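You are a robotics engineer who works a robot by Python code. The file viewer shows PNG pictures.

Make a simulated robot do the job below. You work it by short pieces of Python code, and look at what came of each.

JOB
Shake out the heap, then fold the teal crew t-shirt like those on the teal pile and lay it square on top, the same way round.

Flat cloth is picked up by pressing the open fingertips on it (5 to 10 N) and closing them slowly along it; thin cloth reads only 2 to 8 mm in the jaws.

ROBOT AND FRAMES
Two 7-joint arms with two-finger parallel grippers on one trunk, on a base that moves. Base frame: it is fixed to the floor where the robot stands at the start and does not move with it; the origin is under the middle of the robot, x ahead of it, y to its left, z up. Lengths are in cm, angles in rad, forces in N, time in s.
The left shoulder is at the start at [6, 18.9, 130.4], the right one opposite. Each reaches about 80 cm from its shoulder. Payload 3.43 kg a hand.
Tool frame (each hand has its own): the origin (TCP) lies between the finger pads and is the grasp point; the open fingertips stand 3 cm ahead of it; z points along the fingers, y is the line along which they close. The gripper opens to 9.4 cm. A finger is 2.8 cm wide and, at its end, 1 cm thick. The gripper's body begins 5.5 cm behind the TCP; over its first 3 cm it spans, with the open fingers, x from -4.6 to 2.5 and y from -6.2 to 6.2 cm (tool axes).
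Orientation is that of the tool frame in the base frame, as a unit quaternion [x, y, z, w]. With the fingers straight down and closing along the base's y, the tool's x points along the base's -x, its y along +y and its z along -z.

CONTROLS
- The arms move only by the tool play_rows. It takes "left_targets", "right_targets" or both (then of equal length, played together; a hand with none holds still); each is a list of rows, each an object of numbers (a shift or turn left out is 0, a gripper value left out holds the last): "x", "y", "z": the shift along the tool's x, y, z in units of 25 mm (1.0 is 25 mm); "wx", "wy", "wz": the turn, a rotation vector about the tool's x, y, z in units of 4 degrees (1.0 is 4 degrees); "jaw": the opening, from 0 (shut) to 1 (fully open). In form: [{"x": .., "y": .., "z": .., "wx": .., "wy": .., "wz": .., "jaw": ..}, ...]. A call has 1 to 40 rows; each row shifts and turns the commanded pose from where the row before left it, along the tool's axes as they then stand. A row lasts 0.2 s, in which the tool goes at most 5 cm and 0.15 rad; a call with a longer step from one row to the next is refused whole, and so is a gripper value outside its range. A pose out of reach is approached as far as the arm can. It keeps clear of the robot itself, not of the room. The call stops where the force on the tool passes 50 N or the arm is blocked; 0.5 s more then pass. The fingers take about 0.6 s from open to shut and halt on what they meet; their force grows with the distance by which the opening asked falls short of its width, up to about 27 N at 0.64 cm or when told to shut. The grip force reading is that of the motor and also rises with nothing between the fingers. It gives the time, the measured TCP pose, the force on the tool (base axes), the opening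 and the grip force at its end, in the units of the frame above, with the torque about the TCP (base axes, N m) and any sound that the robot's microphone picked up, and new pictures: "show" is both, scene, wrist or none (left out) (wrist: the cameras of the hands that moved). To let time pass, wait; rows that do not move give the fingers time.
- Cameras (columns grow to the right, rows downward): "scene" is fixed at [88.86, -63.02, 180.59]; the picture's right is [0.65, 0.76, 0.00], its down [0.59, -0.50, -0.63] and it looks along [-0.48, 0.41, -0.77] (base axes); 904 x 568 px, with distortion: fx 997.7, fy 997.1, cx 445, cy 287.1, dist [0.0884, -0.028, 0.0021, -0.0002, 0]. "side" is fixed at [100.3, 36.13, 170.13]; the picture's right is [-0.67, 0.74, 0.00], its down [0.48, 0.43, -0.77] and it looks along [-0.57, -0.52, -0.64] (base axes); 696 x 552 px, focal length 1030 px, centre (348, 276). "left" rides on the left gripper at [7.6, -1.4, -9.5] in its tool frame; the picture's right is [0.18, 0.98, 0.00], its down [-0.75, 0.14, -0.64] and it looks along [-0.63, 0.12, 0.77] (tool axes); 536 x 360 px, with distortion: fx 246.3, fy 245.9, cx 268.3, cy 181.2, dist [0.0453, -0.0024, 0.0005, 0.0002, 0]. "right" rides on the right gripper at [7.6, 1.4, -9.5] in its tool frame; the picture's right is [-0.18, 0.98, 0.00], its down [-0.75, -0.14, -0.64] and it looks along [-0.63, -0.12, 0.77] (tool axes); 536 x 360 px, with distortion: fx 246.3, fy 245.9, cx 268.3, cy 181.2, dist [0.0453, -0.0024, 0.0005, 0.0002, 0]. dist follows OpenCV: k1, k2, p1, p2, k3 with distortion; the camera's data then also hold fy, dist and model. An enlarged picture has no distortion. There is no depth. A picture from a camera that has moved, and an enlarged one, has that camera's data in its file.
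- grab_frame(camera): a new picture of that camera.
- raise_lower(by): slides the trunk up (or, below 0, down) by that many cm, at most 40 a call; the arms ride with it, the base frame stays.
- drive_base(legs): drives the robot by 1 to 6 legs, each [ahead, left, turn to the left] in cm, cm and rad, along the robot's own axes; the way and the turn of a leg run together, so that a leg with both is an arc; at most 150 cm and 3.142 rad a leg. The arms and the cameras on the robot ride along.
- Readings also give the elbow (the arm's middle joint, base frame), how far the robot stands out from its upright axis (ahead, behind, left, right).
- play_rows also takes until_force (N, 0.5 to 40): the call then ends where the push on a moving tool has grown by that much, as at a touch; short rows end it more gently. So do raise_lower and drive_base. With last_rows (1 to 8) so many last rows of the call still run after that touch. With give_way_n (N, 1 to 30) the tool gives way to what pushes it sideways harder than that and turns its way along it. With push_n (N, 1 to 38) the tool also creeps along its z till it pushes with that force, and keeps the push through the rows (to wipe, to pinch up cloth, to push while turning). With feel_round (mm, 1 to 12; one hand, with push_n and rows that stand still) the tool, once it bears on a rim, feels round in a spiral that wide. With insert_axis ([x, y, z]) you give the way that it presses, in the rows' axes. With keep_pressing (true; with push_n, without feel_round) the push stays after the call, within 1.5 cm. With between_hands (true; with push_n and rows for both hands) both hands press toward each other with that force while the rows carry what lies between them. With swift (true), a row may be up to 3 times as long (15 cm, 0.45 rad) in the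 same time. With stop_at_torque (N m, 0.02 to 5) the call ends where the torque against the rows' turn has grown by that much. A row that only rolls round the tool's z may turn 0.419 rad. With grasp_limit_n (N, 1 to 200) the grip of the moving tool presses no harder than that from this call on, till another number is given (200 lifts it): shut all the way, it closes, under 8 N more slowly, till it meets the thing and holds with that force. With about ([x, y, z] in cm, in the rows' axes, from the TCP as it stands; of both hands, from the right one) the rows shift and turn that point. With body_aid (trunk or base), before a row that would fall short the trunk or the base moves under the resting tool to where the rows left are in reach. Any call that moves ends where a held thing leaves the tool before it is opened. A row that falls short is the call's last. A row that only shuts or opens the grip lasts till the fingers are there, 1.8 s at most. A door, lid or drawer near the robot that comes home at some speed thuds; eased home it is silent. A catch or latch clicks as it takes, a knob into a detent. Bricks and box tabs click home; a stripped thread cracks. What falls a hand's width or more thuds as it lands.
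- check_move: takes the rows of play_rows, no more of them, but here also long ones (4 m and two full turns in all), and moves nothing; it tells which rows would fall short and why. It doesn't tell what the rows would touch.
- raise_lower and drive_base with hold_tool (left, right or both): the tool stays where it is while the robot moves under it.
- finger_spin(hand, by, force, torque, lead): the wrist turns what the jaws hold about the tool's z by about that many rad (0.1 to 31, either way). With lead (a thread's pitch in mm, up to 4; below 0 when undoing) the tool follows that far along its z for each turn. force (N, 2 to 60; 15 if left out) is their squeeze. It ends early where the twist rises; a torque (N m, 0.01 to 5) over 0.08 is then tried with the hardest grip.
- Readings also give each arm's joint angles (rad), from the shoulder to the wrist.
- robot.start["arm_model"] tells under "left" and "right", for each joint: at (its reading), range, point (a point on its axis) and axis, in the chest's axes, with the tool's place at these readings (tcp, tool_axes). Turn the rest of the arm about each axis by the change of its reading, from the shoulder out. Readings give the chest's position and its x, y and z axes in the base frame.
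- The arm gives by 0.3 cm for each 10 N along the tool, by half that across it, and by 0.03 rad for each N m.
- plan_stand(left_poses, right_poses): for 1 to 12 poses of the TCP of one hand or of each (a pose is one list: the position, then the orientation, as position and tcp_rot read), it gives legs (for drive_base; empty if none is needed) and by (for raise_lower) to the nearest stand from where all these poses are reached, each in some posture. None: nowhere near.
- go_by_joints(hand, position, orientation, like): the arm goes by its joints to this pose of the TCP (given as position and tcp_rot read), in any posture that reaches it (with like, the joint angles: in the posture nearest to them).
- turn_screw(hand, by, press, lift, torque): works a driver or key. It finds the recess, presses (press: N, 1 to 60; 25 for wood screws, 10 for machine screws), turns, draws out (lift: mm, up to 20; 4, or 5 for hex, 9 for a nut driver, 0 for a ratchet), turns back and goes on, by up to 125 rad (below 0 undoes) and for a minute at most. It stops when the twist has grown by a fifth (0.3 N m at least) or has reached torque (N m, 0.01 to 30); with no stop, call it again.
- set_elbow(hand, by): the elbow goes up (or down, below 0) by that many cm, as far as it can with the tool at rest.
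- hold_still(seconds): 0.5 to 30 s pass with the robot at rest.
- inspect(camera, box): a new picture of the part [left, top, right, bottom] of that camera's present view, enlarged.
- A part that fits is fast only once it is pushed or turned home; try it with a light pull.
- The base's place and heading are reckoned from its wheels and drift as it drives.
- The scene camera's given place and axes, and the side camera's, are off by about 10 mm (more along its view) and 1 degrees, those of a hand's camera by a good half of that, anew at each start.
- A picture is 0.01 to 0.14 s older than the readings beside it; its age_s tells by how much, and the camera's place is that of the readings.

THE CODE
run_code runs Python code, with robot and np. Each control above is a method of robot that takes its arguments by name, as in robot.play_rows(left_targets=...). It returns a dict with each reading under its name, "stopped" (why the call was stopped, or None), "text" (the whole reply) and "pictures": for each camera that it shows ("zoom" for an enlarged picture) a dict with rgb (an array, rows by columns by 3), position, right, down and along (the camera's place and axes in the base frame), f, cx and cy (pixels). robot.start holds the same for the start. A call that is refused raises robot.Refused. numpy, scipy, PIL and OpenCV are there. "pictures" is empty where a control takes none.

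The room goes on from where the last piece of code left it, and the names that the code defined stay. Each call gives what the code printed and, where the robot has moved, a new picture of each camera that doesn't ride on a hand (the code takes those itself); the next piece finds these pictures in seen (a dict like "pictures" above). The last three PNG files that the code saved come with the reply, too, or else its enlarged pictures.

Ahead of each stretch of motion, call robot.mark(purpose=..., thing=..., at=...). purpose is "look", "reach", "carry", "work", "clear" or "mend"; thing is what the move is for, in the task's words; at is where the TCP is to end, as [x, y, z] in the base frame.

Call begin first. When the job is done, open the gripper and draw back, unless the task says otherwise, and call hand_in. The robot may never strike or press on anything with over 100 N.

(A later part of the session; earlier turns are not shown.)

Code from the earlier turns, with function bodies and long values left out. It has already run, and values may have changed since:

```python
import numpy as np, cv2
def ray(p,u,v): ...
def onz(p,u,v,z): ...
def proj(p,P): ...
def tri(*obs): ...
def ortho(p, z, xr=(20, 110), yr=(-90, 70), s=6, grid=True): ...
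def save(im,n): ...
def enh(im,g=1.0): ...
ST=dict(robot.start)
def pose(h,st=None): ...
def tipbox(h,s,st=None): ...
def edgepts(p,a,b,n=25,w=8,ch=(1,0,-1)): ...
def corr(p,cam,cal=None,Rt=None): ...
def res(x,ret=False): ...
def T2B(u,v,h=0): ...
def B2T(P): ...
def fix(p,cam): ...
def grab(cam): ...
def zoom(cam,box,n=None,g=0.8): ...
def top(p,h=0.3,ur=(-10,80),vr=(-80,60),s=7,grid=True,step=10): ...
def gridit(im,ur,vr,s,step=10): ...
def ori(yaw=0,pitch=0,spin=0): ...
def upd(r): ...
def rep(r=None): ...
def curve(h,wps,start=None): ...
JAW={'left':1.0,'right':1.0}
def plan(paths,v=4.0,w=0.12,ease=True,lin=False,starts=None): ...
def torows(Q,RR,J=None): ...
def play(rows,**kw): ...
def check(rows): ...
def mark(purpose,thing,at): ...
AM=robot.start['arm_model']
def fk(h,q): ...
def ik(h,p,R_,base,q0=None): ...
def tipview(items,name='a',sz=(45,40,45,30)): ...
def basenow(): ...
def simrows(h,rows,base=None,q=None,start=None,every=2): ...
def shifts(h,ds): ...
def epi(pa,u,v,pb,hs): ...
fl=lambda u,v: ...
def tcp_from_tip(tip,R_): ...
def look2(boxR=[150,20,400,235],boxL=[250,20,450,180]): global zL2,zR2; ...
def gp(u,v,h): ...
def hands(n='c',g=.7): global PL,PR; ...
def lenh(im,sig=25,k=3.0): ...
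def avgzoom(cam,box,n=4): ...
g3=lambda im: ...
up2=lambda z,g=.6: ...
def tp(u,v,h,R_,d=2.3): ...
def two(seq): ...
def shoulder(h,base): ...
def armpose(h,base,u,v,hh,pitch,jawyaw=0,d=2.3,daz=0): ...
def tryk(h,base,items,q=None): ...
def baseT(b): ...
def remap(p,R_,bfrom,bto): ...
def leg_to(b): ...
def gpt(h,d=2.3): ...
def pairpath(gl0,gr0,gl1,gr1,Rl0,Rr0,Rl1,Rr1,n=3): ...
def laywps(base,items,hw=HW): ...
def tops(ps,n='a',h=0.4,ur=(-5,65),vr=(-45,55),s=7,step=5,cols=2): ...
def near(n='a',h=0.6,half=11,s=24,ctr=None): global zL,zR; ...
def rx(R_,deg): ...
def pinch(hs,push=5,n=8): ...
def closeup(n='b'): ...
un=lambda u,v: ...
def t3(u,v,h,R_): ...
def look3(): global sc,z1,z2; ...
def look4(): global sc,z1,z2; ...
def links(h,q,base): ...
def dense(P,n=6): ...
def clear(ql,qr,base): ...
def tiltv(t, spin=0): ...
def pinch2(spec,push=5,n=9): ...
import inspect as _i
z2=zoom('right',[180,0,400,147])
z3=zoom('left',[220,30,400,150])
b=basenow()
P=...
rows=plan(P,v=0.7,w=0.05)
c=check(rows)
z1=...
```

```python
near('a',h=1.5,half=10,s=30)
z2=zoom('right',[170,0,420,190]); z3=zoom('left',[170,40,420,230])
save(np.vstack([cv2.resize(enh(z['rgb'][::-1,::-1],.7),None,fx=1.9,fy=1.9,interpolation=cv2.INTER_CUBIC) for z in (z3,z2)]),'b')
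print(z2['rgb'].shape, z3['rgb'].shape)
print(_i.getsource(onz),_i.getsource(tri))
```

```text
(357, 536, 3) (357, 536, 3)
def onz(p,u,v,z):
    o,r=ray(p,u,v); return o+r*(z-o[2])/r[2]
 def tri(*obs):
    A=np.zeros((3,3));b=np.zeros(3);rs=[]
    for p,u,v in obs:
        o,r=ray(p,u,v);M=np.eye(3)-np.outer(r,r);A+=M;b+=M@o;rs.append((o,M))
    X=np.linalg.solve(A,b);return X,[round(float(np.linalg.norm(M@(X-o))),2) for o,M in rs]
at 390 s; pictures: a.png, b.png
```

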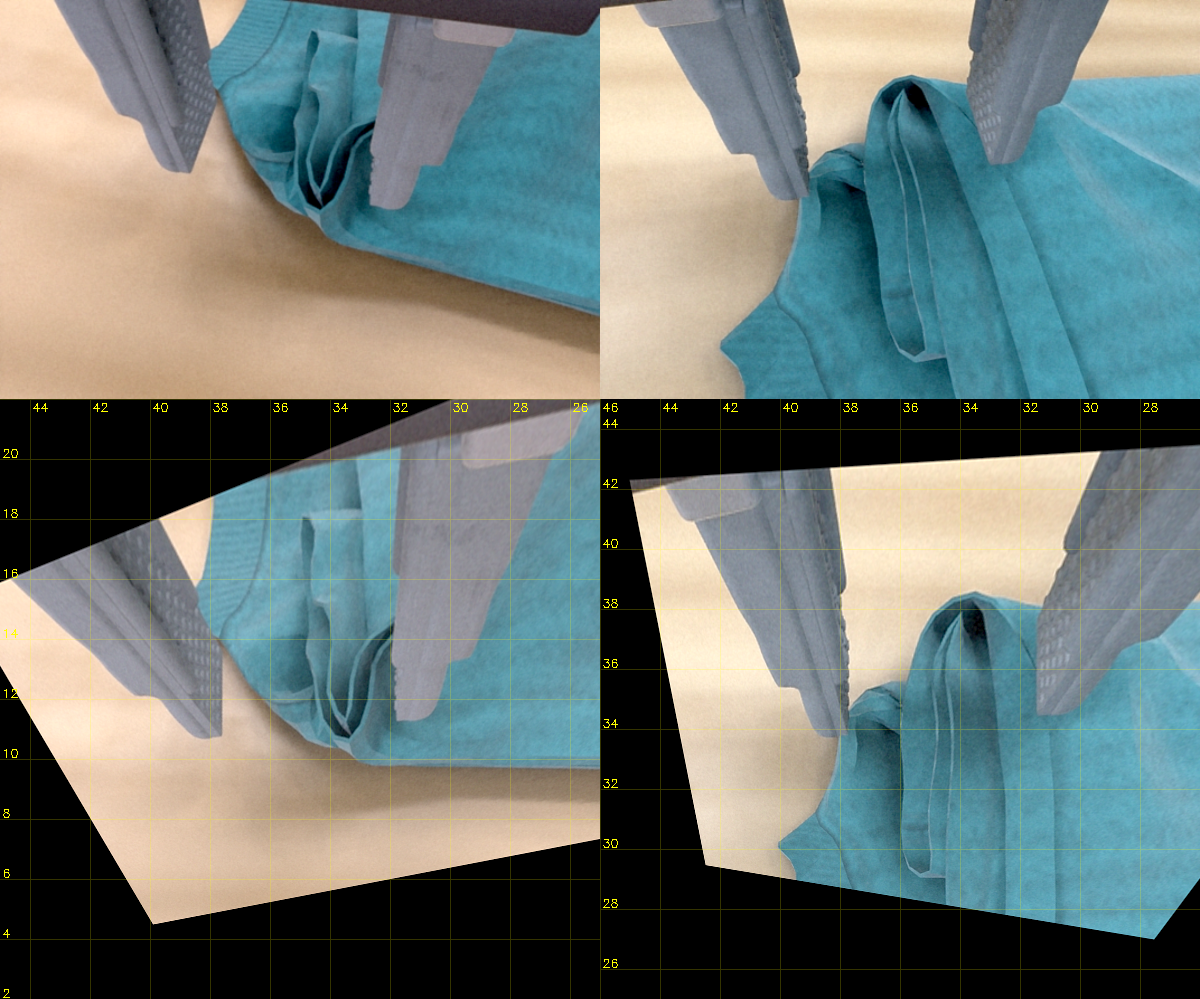

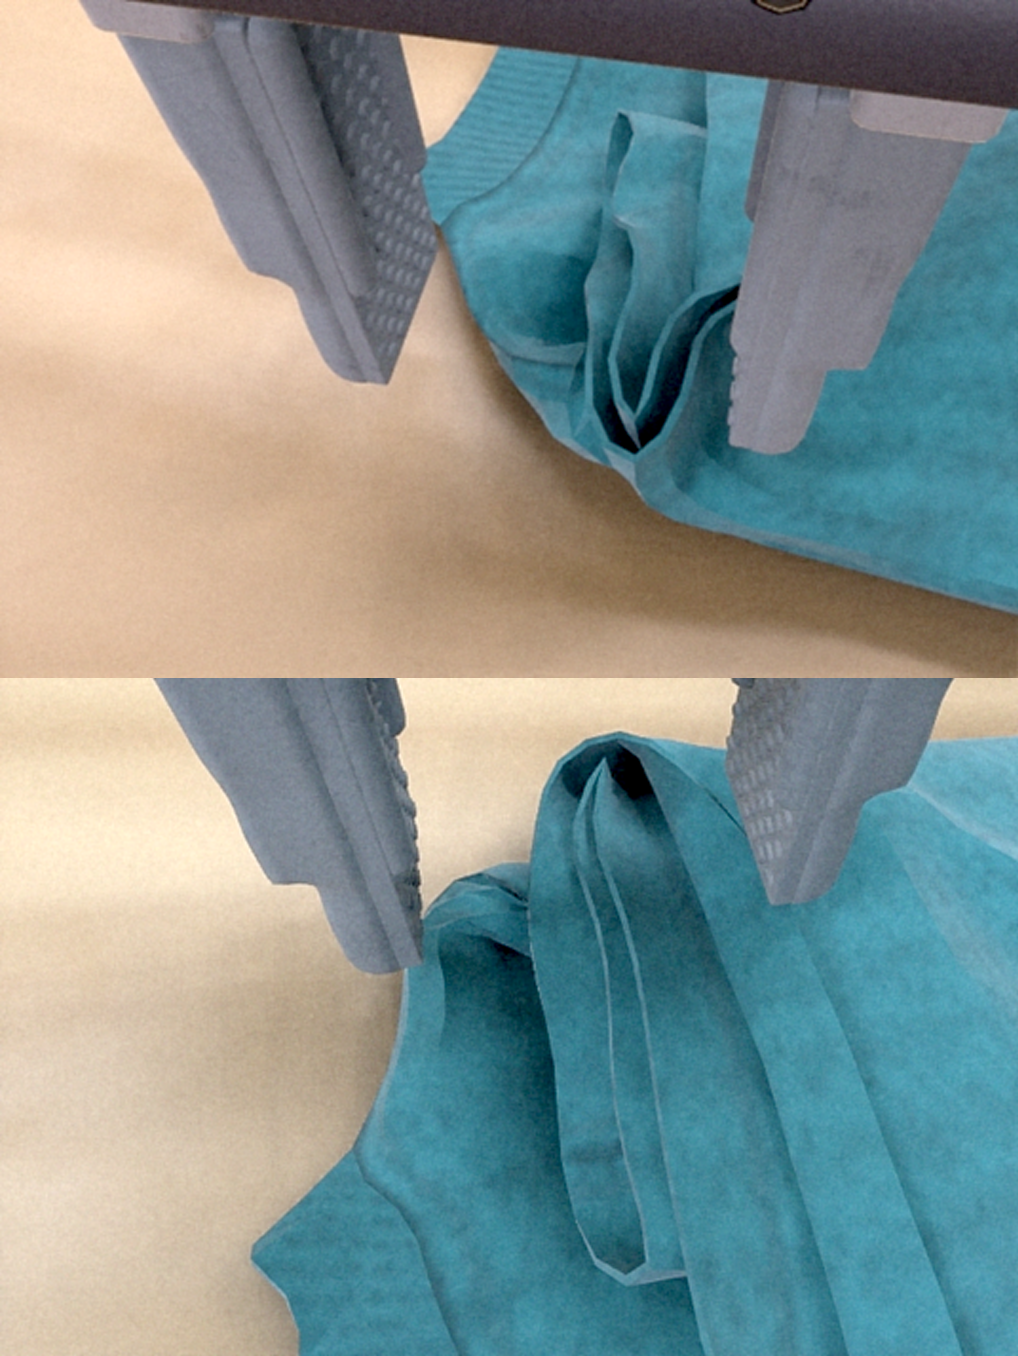

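```python
R10=tiltv(-10)
P={'left':[t3(12.4,34.3,3.3,R10)+(0.70,), t3(12.5,34.0,2.6,R10)+(0.78,), t3(12.5,34.5,1.7,R10)+(0.78,), t3(12.5,35.0,1.05,R10)+(0.78,)],
   'right':[t3(34.5,34.9,3.6,R10)+(0.72,), t3(34.1,34.6,2.8,R10)+(0.80,), t3(34.1,35.1,1.8,R10)+(0.80,), t3(34.1,35.9,1.05,R10)+(0.80,)]}
rows=plan(P,v=0.5,w=0.05); c=check(rows); print(len(rows['left']),c)
if 'every row' in c:
    mark('reach','teal crew t-shirt: both collar-end corners, all layers',P['left'][-1][0]); r=play(rows,until_force=8); rep(r)
    near('a',h=1.0,half=10,s=30)
    z2=zoom('right',[150,0,420,190]); z3=zoom('left',[150,20,420,210])
    save(np.vstack([cv2.resize(enh(z['rgb'][::-1,::-1],.7),None,fx=1.9,fy=1.9,interpolation=cv2.INTER_CUBIC) for z in (z3,z2)]),'b')
    z1=zoom('scene',[720,215,904,400]); save(enh(z1['rgb'],.6),'c')
```

```text
10 every row is in reach
stopped: None | sound: []
left T [12.5 35.5  4. ] z [-0.02 -0.17 -0.99] y [ 0.09  0.98 -0.17] F [0.2, -0.8, 0.5] w 7.41 g 0.4 q [-0.574, 1.508, 0.066, 1.183, 0.316, 0.49, -0.824]
right T [34.1 36.5  4. ] z [-0.02 -0.17 -0.99] y [ 0.09  0.98 -0.17] F [-0.2, -0.6, 0.0] w 7.6 g 0.2 q [0.119, 1.494, 0.314, 0.731, -0.136, 0.745, 1.1]
t 392.4 base [25.14, -0.1, 1.022] chest [25.47, -0.03, 130.72]
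at 393 s; pictures: scene, side, a.png, b.png, c.png
```

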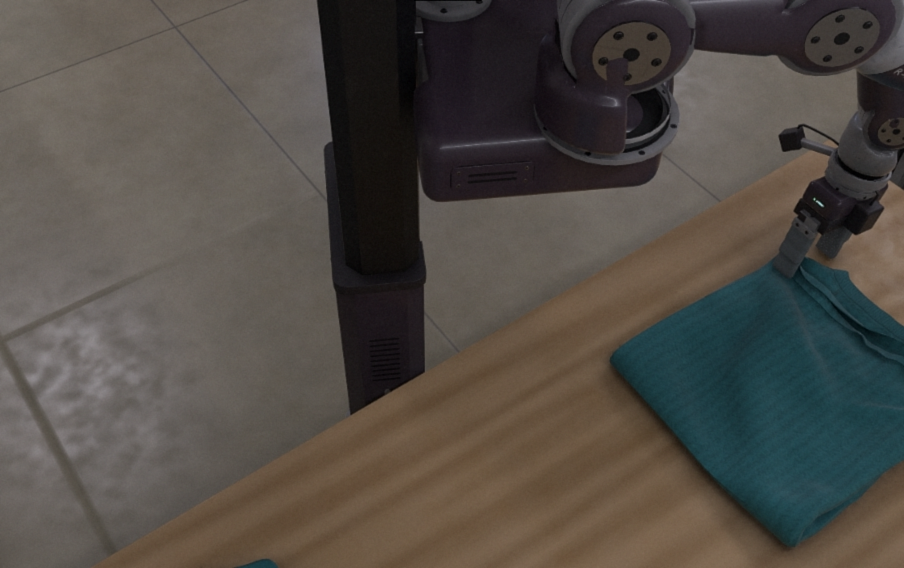

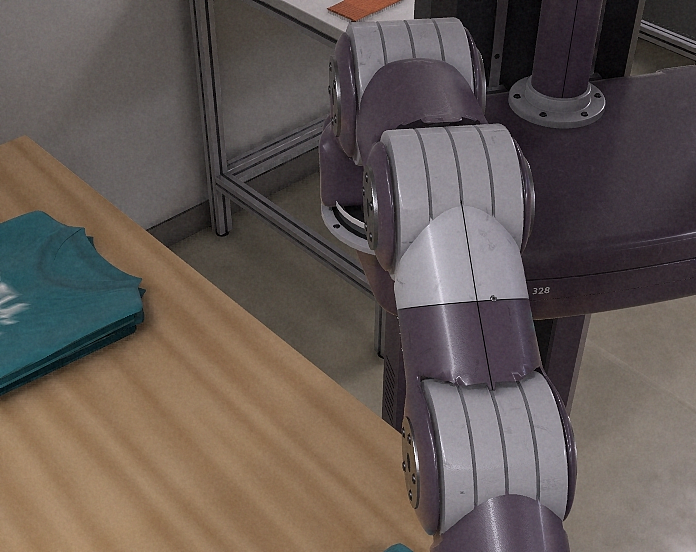

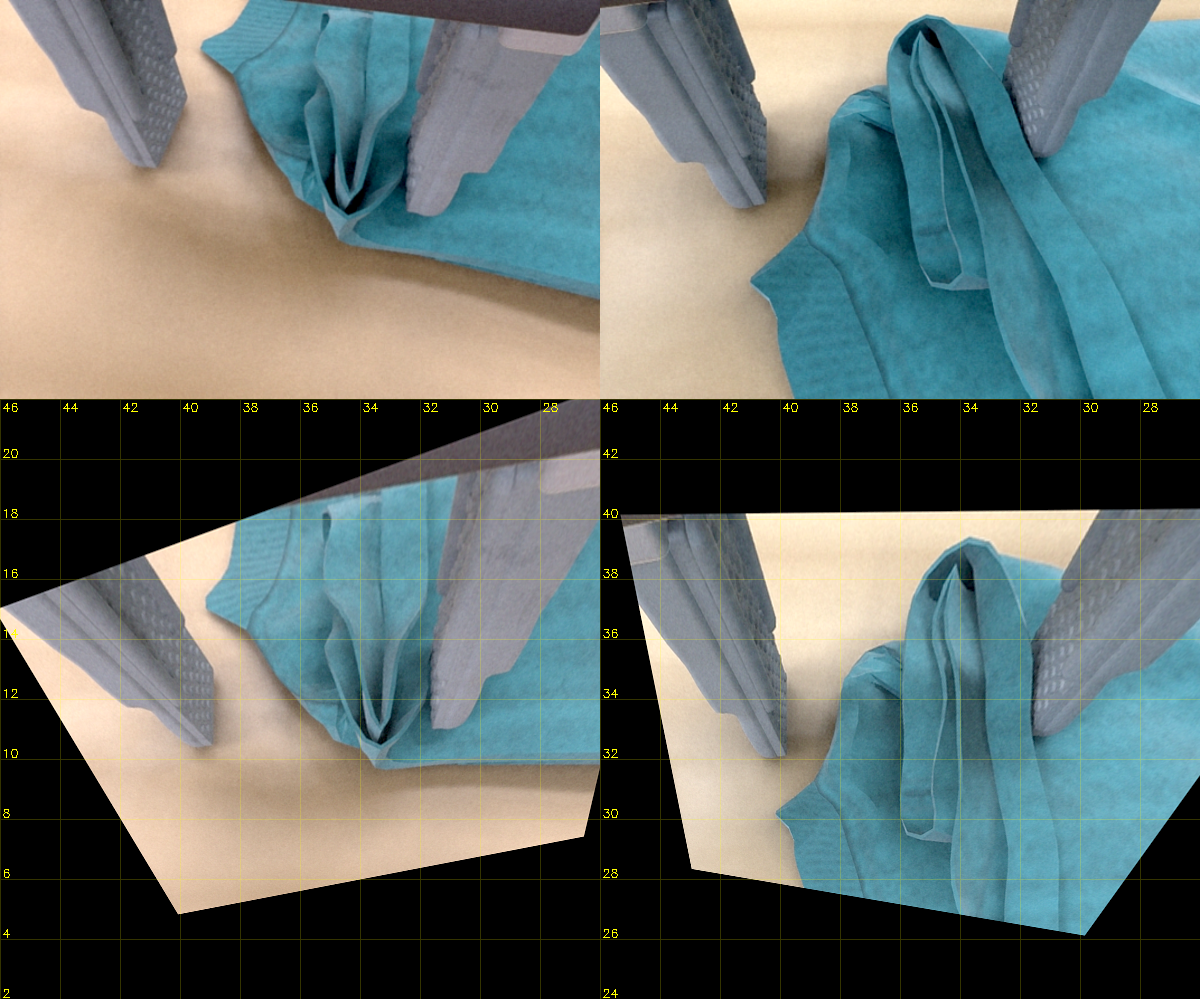

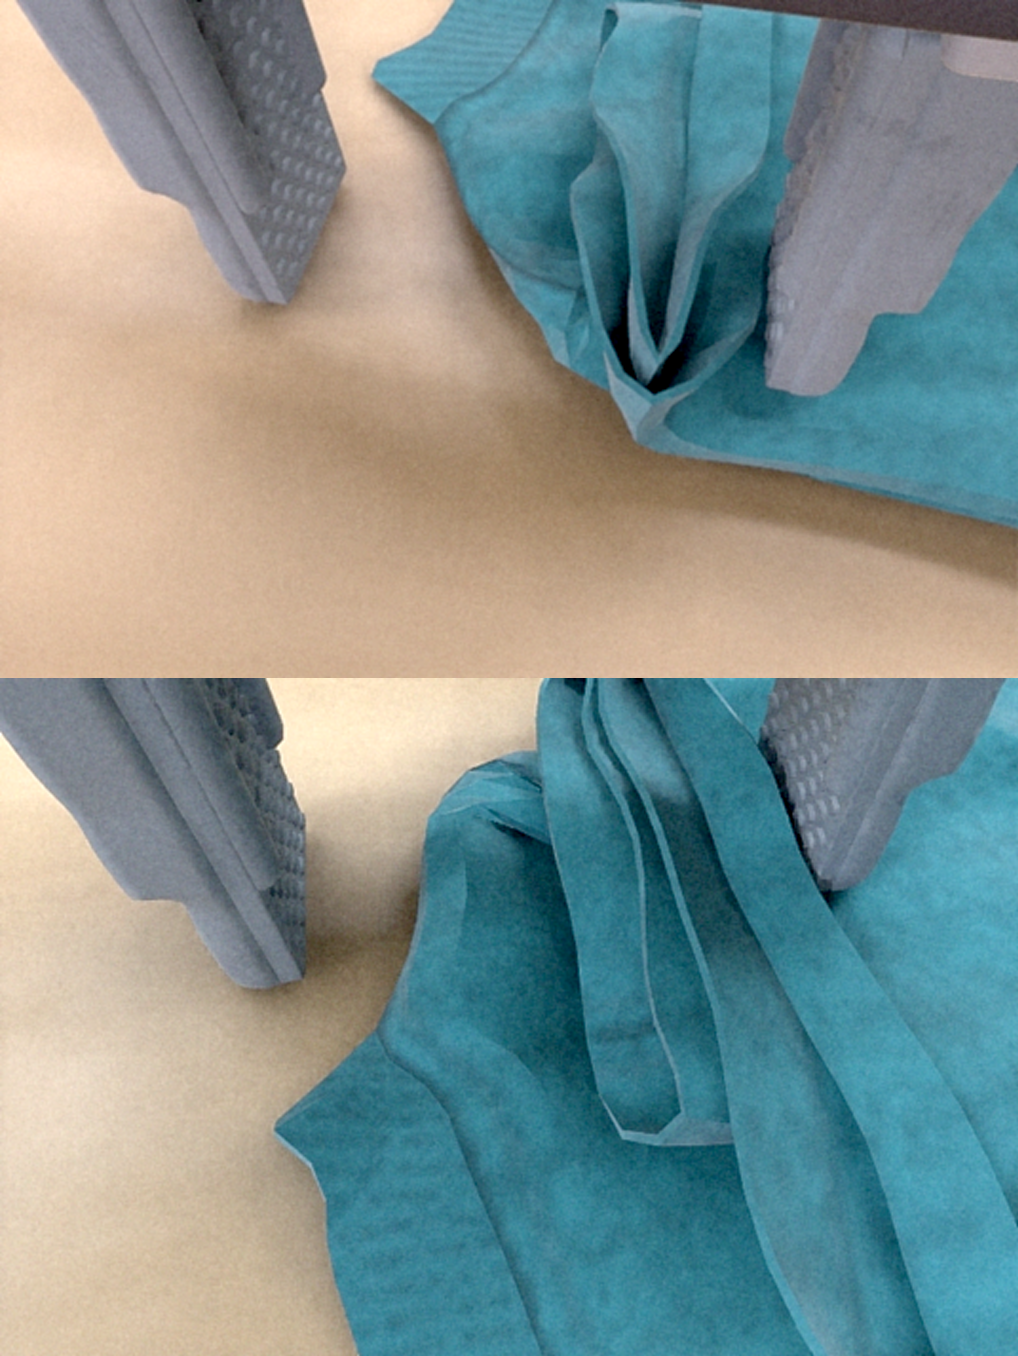

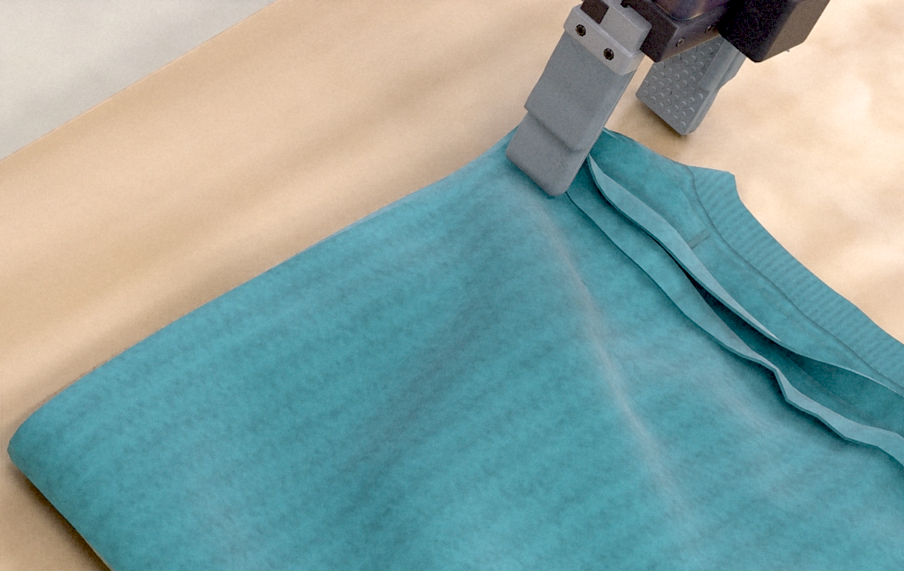

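```python
R8=tiltv(-8)
P={'left':[t3(12.5,35.2,0.65,R8)+(0.64,)],'right':[t3(34.1,36.0,0.65,R8)+(0.66,)]}
rows=plan(P,v=0.2,w=0.02); c=check(rows); print(len(rows['left']),c)
if 'every row' in c:
    mark('work','teal crew t-shirt: pinch both collar-end corners',t3(12.5,32.8,0.6,tiltv(-14))[0]); r=play(rows,until_force=8); rep(r)
    near('a',h=1.0,half=10,s=30)
    P={}
    for h,u,vi,w0 in (('left',12.5,32.2,6.0),('right',34.1,32.9,6.2)):
        hc=B2T(gpt(h,3.0))[2]; print(h,hc)
        P[h]=[t3(u,vi+w/2,hc,tiltv(-t))+(j,) for w,t,j in ((4.5,10,4.5/9.4),(3.0,13,3/9.4),(1.2,14,1.0/9.4))]
    rows=plan(P,v=0.3,w=0.02,ease=False,lin=True)
    rows={h:[{}]+x+[{'jaw':0.0}] for h,x in rows.items()}
    print(len(rows['left']),check(rows))
```

```text
4 every row is in reach
stopped: None | sound: []
left T [12.5 35.6  3.7] z [-0.01 -0.14 -0.99] y [ 0.09  0.99 -0.14] F [0.1, -1.4, 2.4] w 5.97 g 0.7 q [-0.583, 1.51, 0.072, 1.187, 0.284, 0.457, -0.789]
right T [34.  36.4  3.7] z [-0.01 -0.14 -0.99] y [ 0.09  0.99 -0.14] F [-0.2, -1.2, 2.7] w 6.12 g 0.3 q [0.12, 1.475, 0.34, 0.75, -0.131, 0.691, 1.094]
t 394.4 base [25.14, -0.1, 1.022] chest [25.43, -0.09, 130.73]
left 0.7294371444988883
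right 0.7294284867752054
10 every row is in reach
at 395 s; pictures: scene, side, a.png
```

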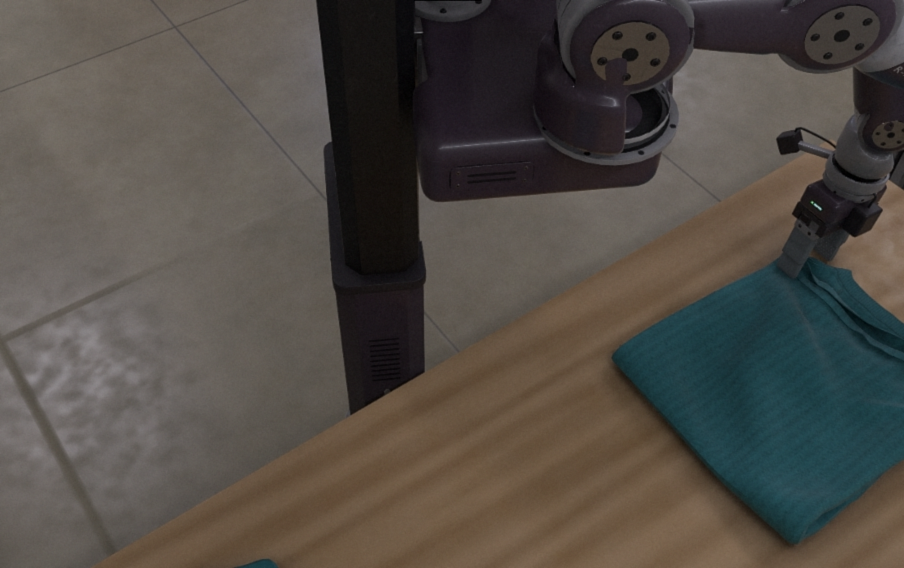

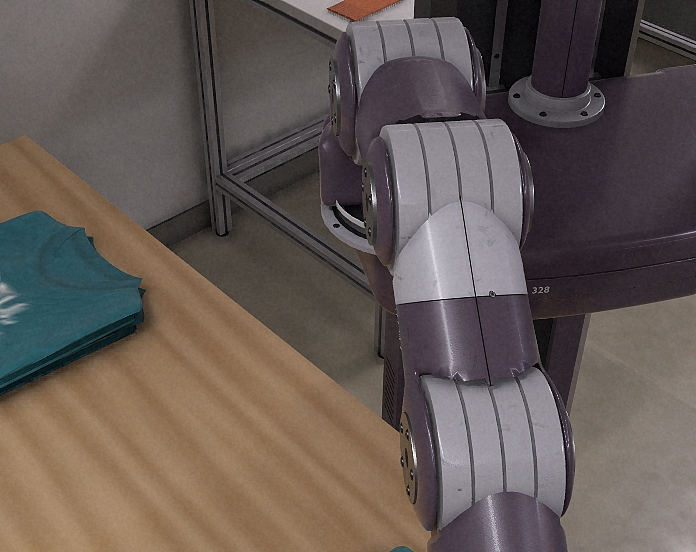

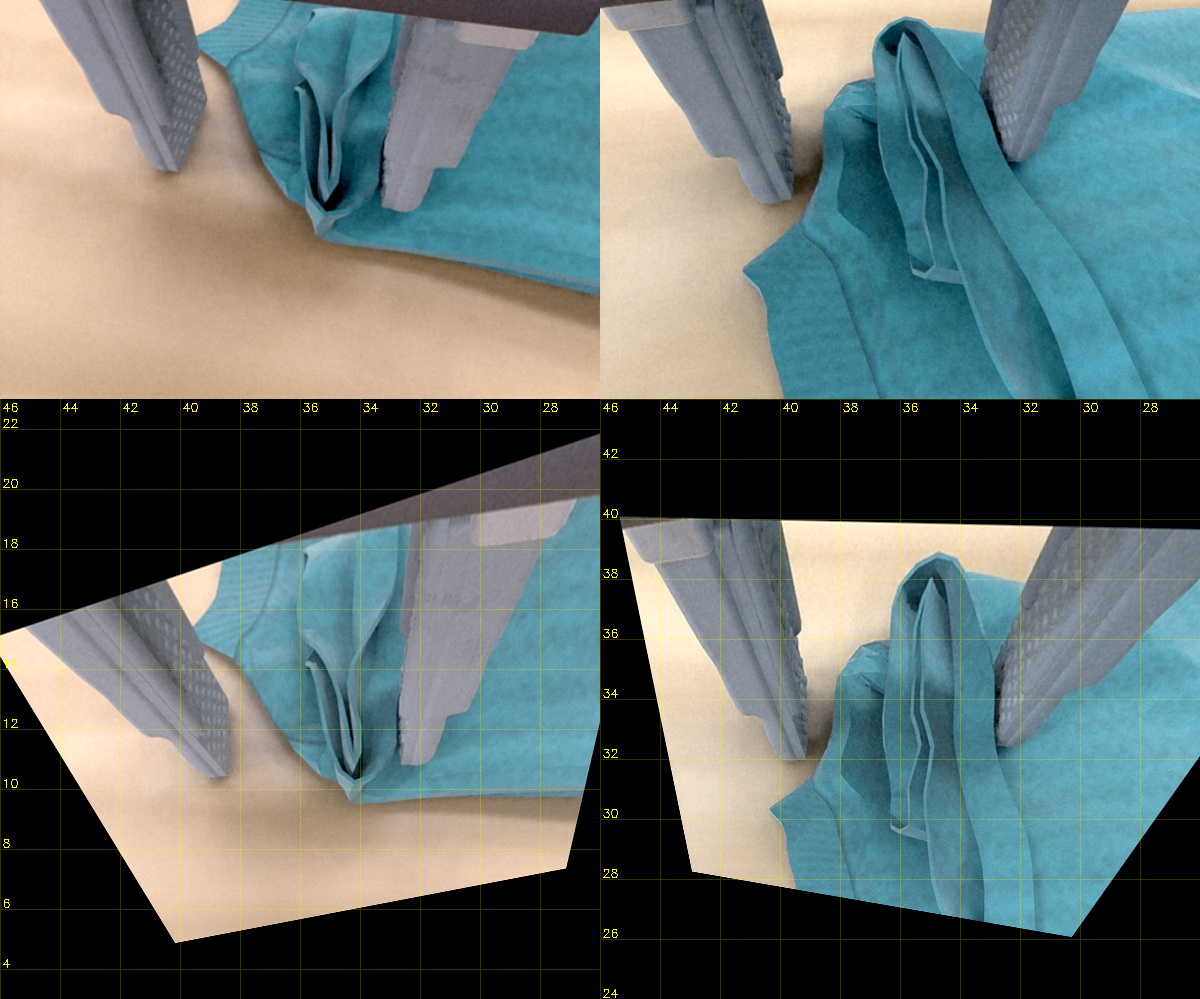

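```python
P={}
for h,u,vi,w0 in (('left',12.5,32.2,6.0),('right',34.1,32.9,6.2)):
    P[h]=[t3(u,vi+w/2,hc,tiltv(-t))+(j,) for w,t,hc,j in ((w0-.1,10,0.62,JAW[h]),(4.5,12.5,0.62,4.5/9.4),(3.0,16,0.66,3/9.4),(1.3,17,0.8,1.0/9.4))]
rows=plan(P,v=0.3,w=0.025,ease=False,lin=True)
rows={h:[{}]+x+[{'jaw':0.0}] for h,x in rows.items()}
c=check(rows); print(len(rows['left']),c)
if 'every row' in c:
    r=play(rows,push_n=6); rep(r)
    z2=zoom('right',[150,0,420,190]); z3=zoom('left',[150,20,420,210])
    save(np.vstack([cv2.resize(enh(z['rgb'][::-1,::-1],.7),None,fx=1.9,fy=1.9,interpolation=cv2.INTER_CUBIC) for z in (z3,z2)]),'b')
    z1=zoom('scene',[720,215,904,400]); save(enh(z1['rgb'],.6),'c')
```

```text
11 every row is in reach
stopped: None | sound: []
left T [12.6 33.9  3.9] z [-0.03 -0.29 -0.96] y [ 0.08  0.95 -0.29] F [0.5, 0.8, 7.1] w 0.86 g 18.9 q [-0.559, 1.552, 0.058, 1.117, 0.445, 0.62, -0.939]
right T [34.2 34.6  4. ] z [-0.03 -0.29 -0.96] y [ 0.08  0.95 -0.29] F [0.6, 0.7, 7.9] w 0.9 g 26.4 q [0.113, 1.567, 0.257, 0.681, -0.202, 0.897, 1.138]
t 397.4 base [25.14, -0.1, 1.022] chest [25.38, -0.08, 130.74]
at 397 s; pictures: scene, side, b.png, c.png
```

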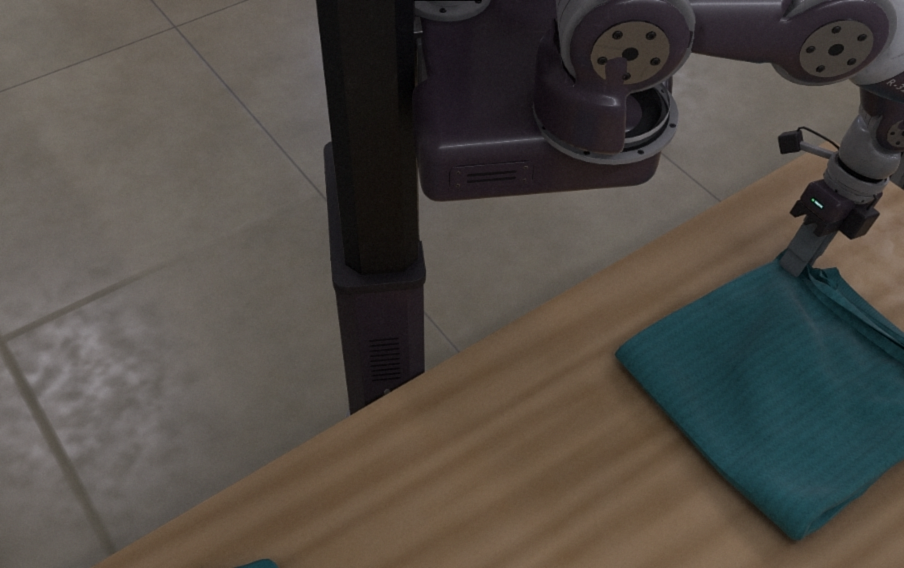

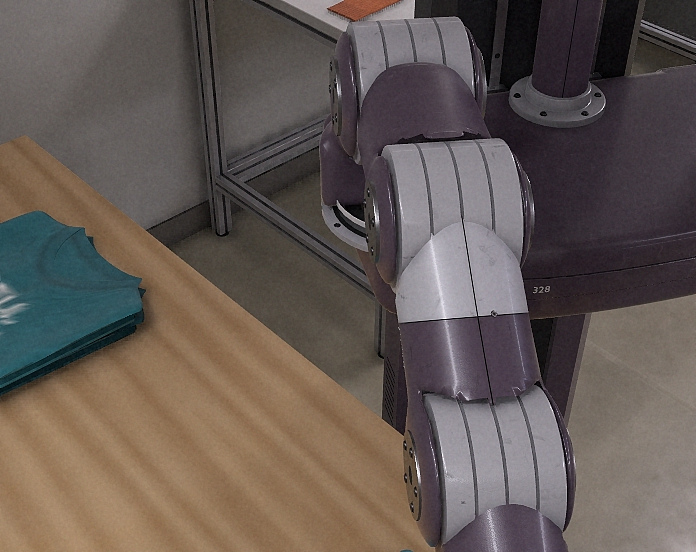

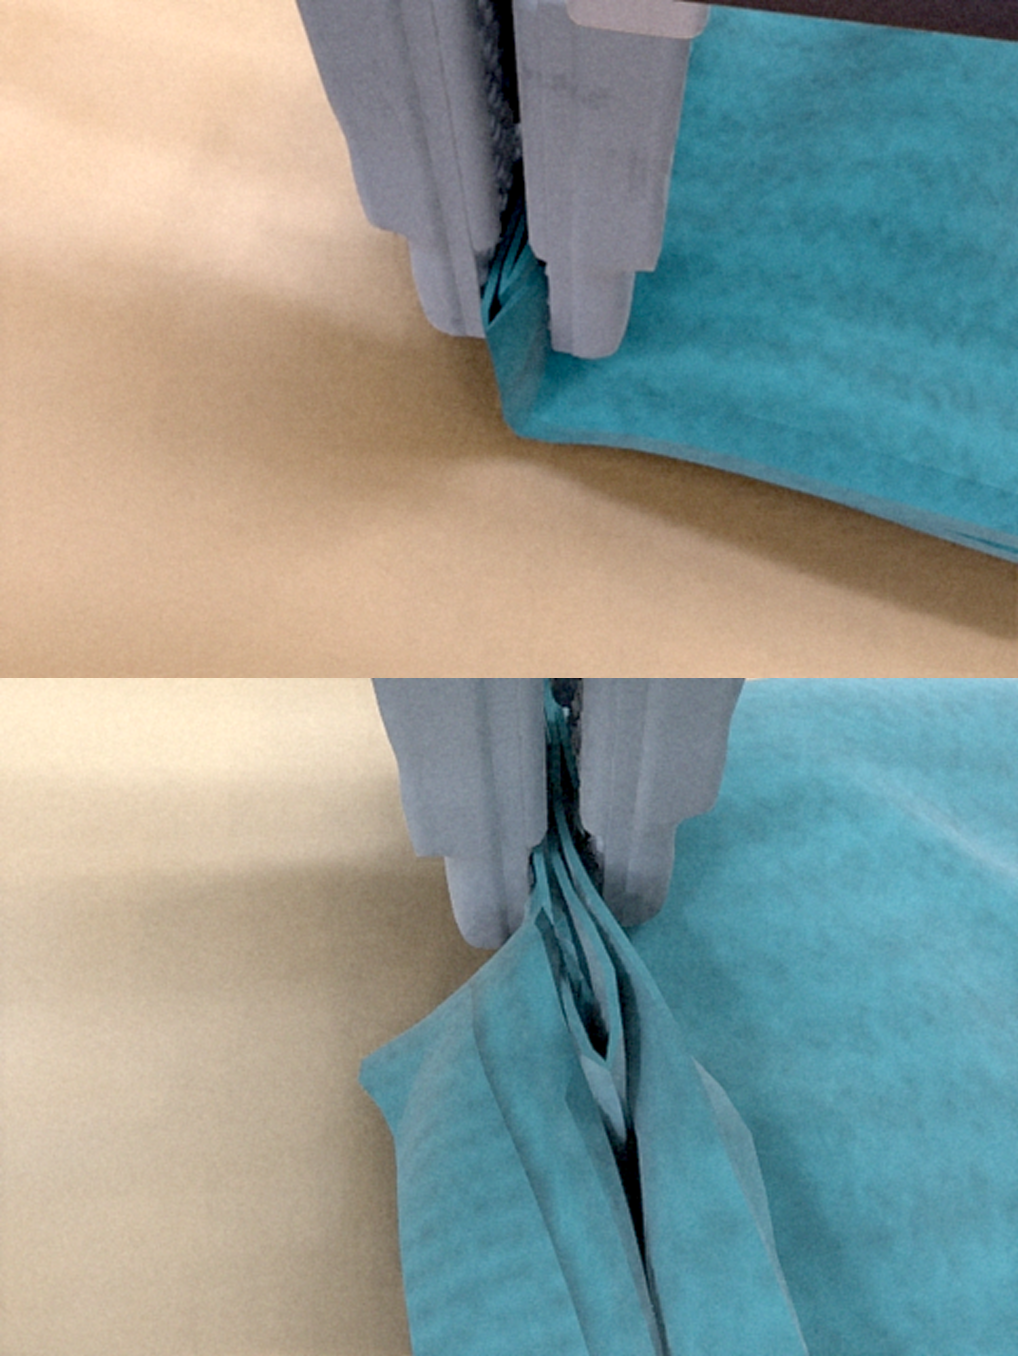

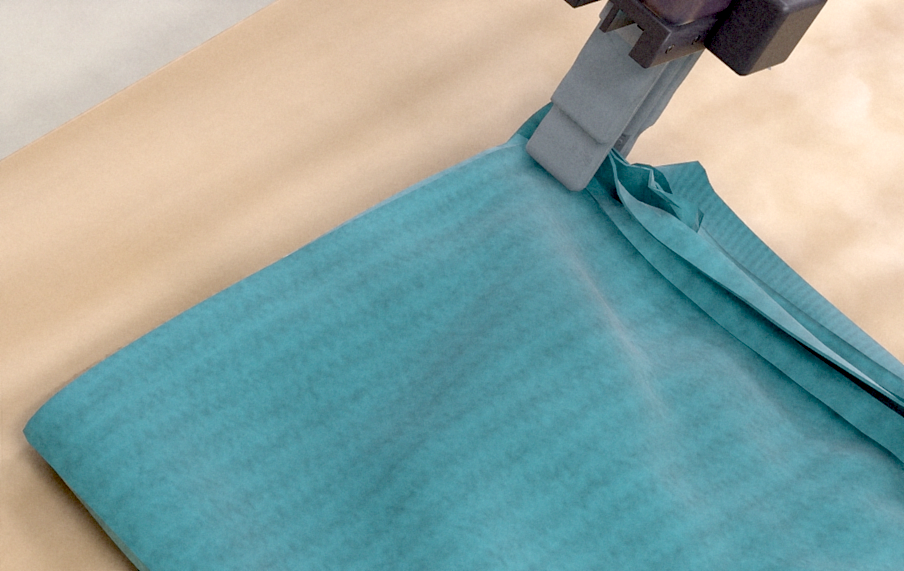

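```python
P={'left':[t3(12.5,32.6,4,tiltv(-14)), t3(12.5,31.0,10,tiltv(-8))],'right':[t3(34.2,33.2,4,tiltv(-14)), t3(34.2,31.4,10,tiltv(-8))]}
rows=plan(P,v=1.3,w=0.05); c=check(rows); print(len(rows['left']),c)
if 'every row' in c:
    mark('carry','teal crew t-shirt: lift the folded shirt',P['left'][-1][0]); r=play(rows); rep(r)
    hands('a')
    z2=zoom('right',[150,0,420,190]); z3=zoom('left',[150,20,420,210])
    save(np.vstack([cv2.resize(enh(z['rgb'][::-1,::-1],.7),None,fx=1.9,fy=1.9,interpolation=cv2.INTER_CUBIC) for z in (z3,z2)]),'b')
    z1=zoom('scene',[600,180,904,560]); save(enh(z1['rgb'],.6),'c')
```

```text
9 every row is in reach
stopped: None | sound: []
left T [12.5 31.3 12.7] z [-0.01 -0.14 -0.99] y [ 0.09  0.99 -0.14] F [0.4, -0.4, -0.1] w 0.78 g 16.9 q [-0.672, 1.166, 0.143, 1.508, 0.321, 0.401, -0.738]
right T [34.1 31.7 12.6] z [-0.02 -0.14 -0.99] y [ 0.09  0.99 -0.14] F [-0.4, -0.3, -0.8] w 0.86 g 26.1 q [0.185, 1.014, 0.532, 1.15, -0.157, 0.562, 1.061]
t 399.8 base [25.14, -0.1, 1.022] chest [25.51, -0.05, 130.74]
at 400 s; pictures: scene, side, a.png, b.png, c.png
```

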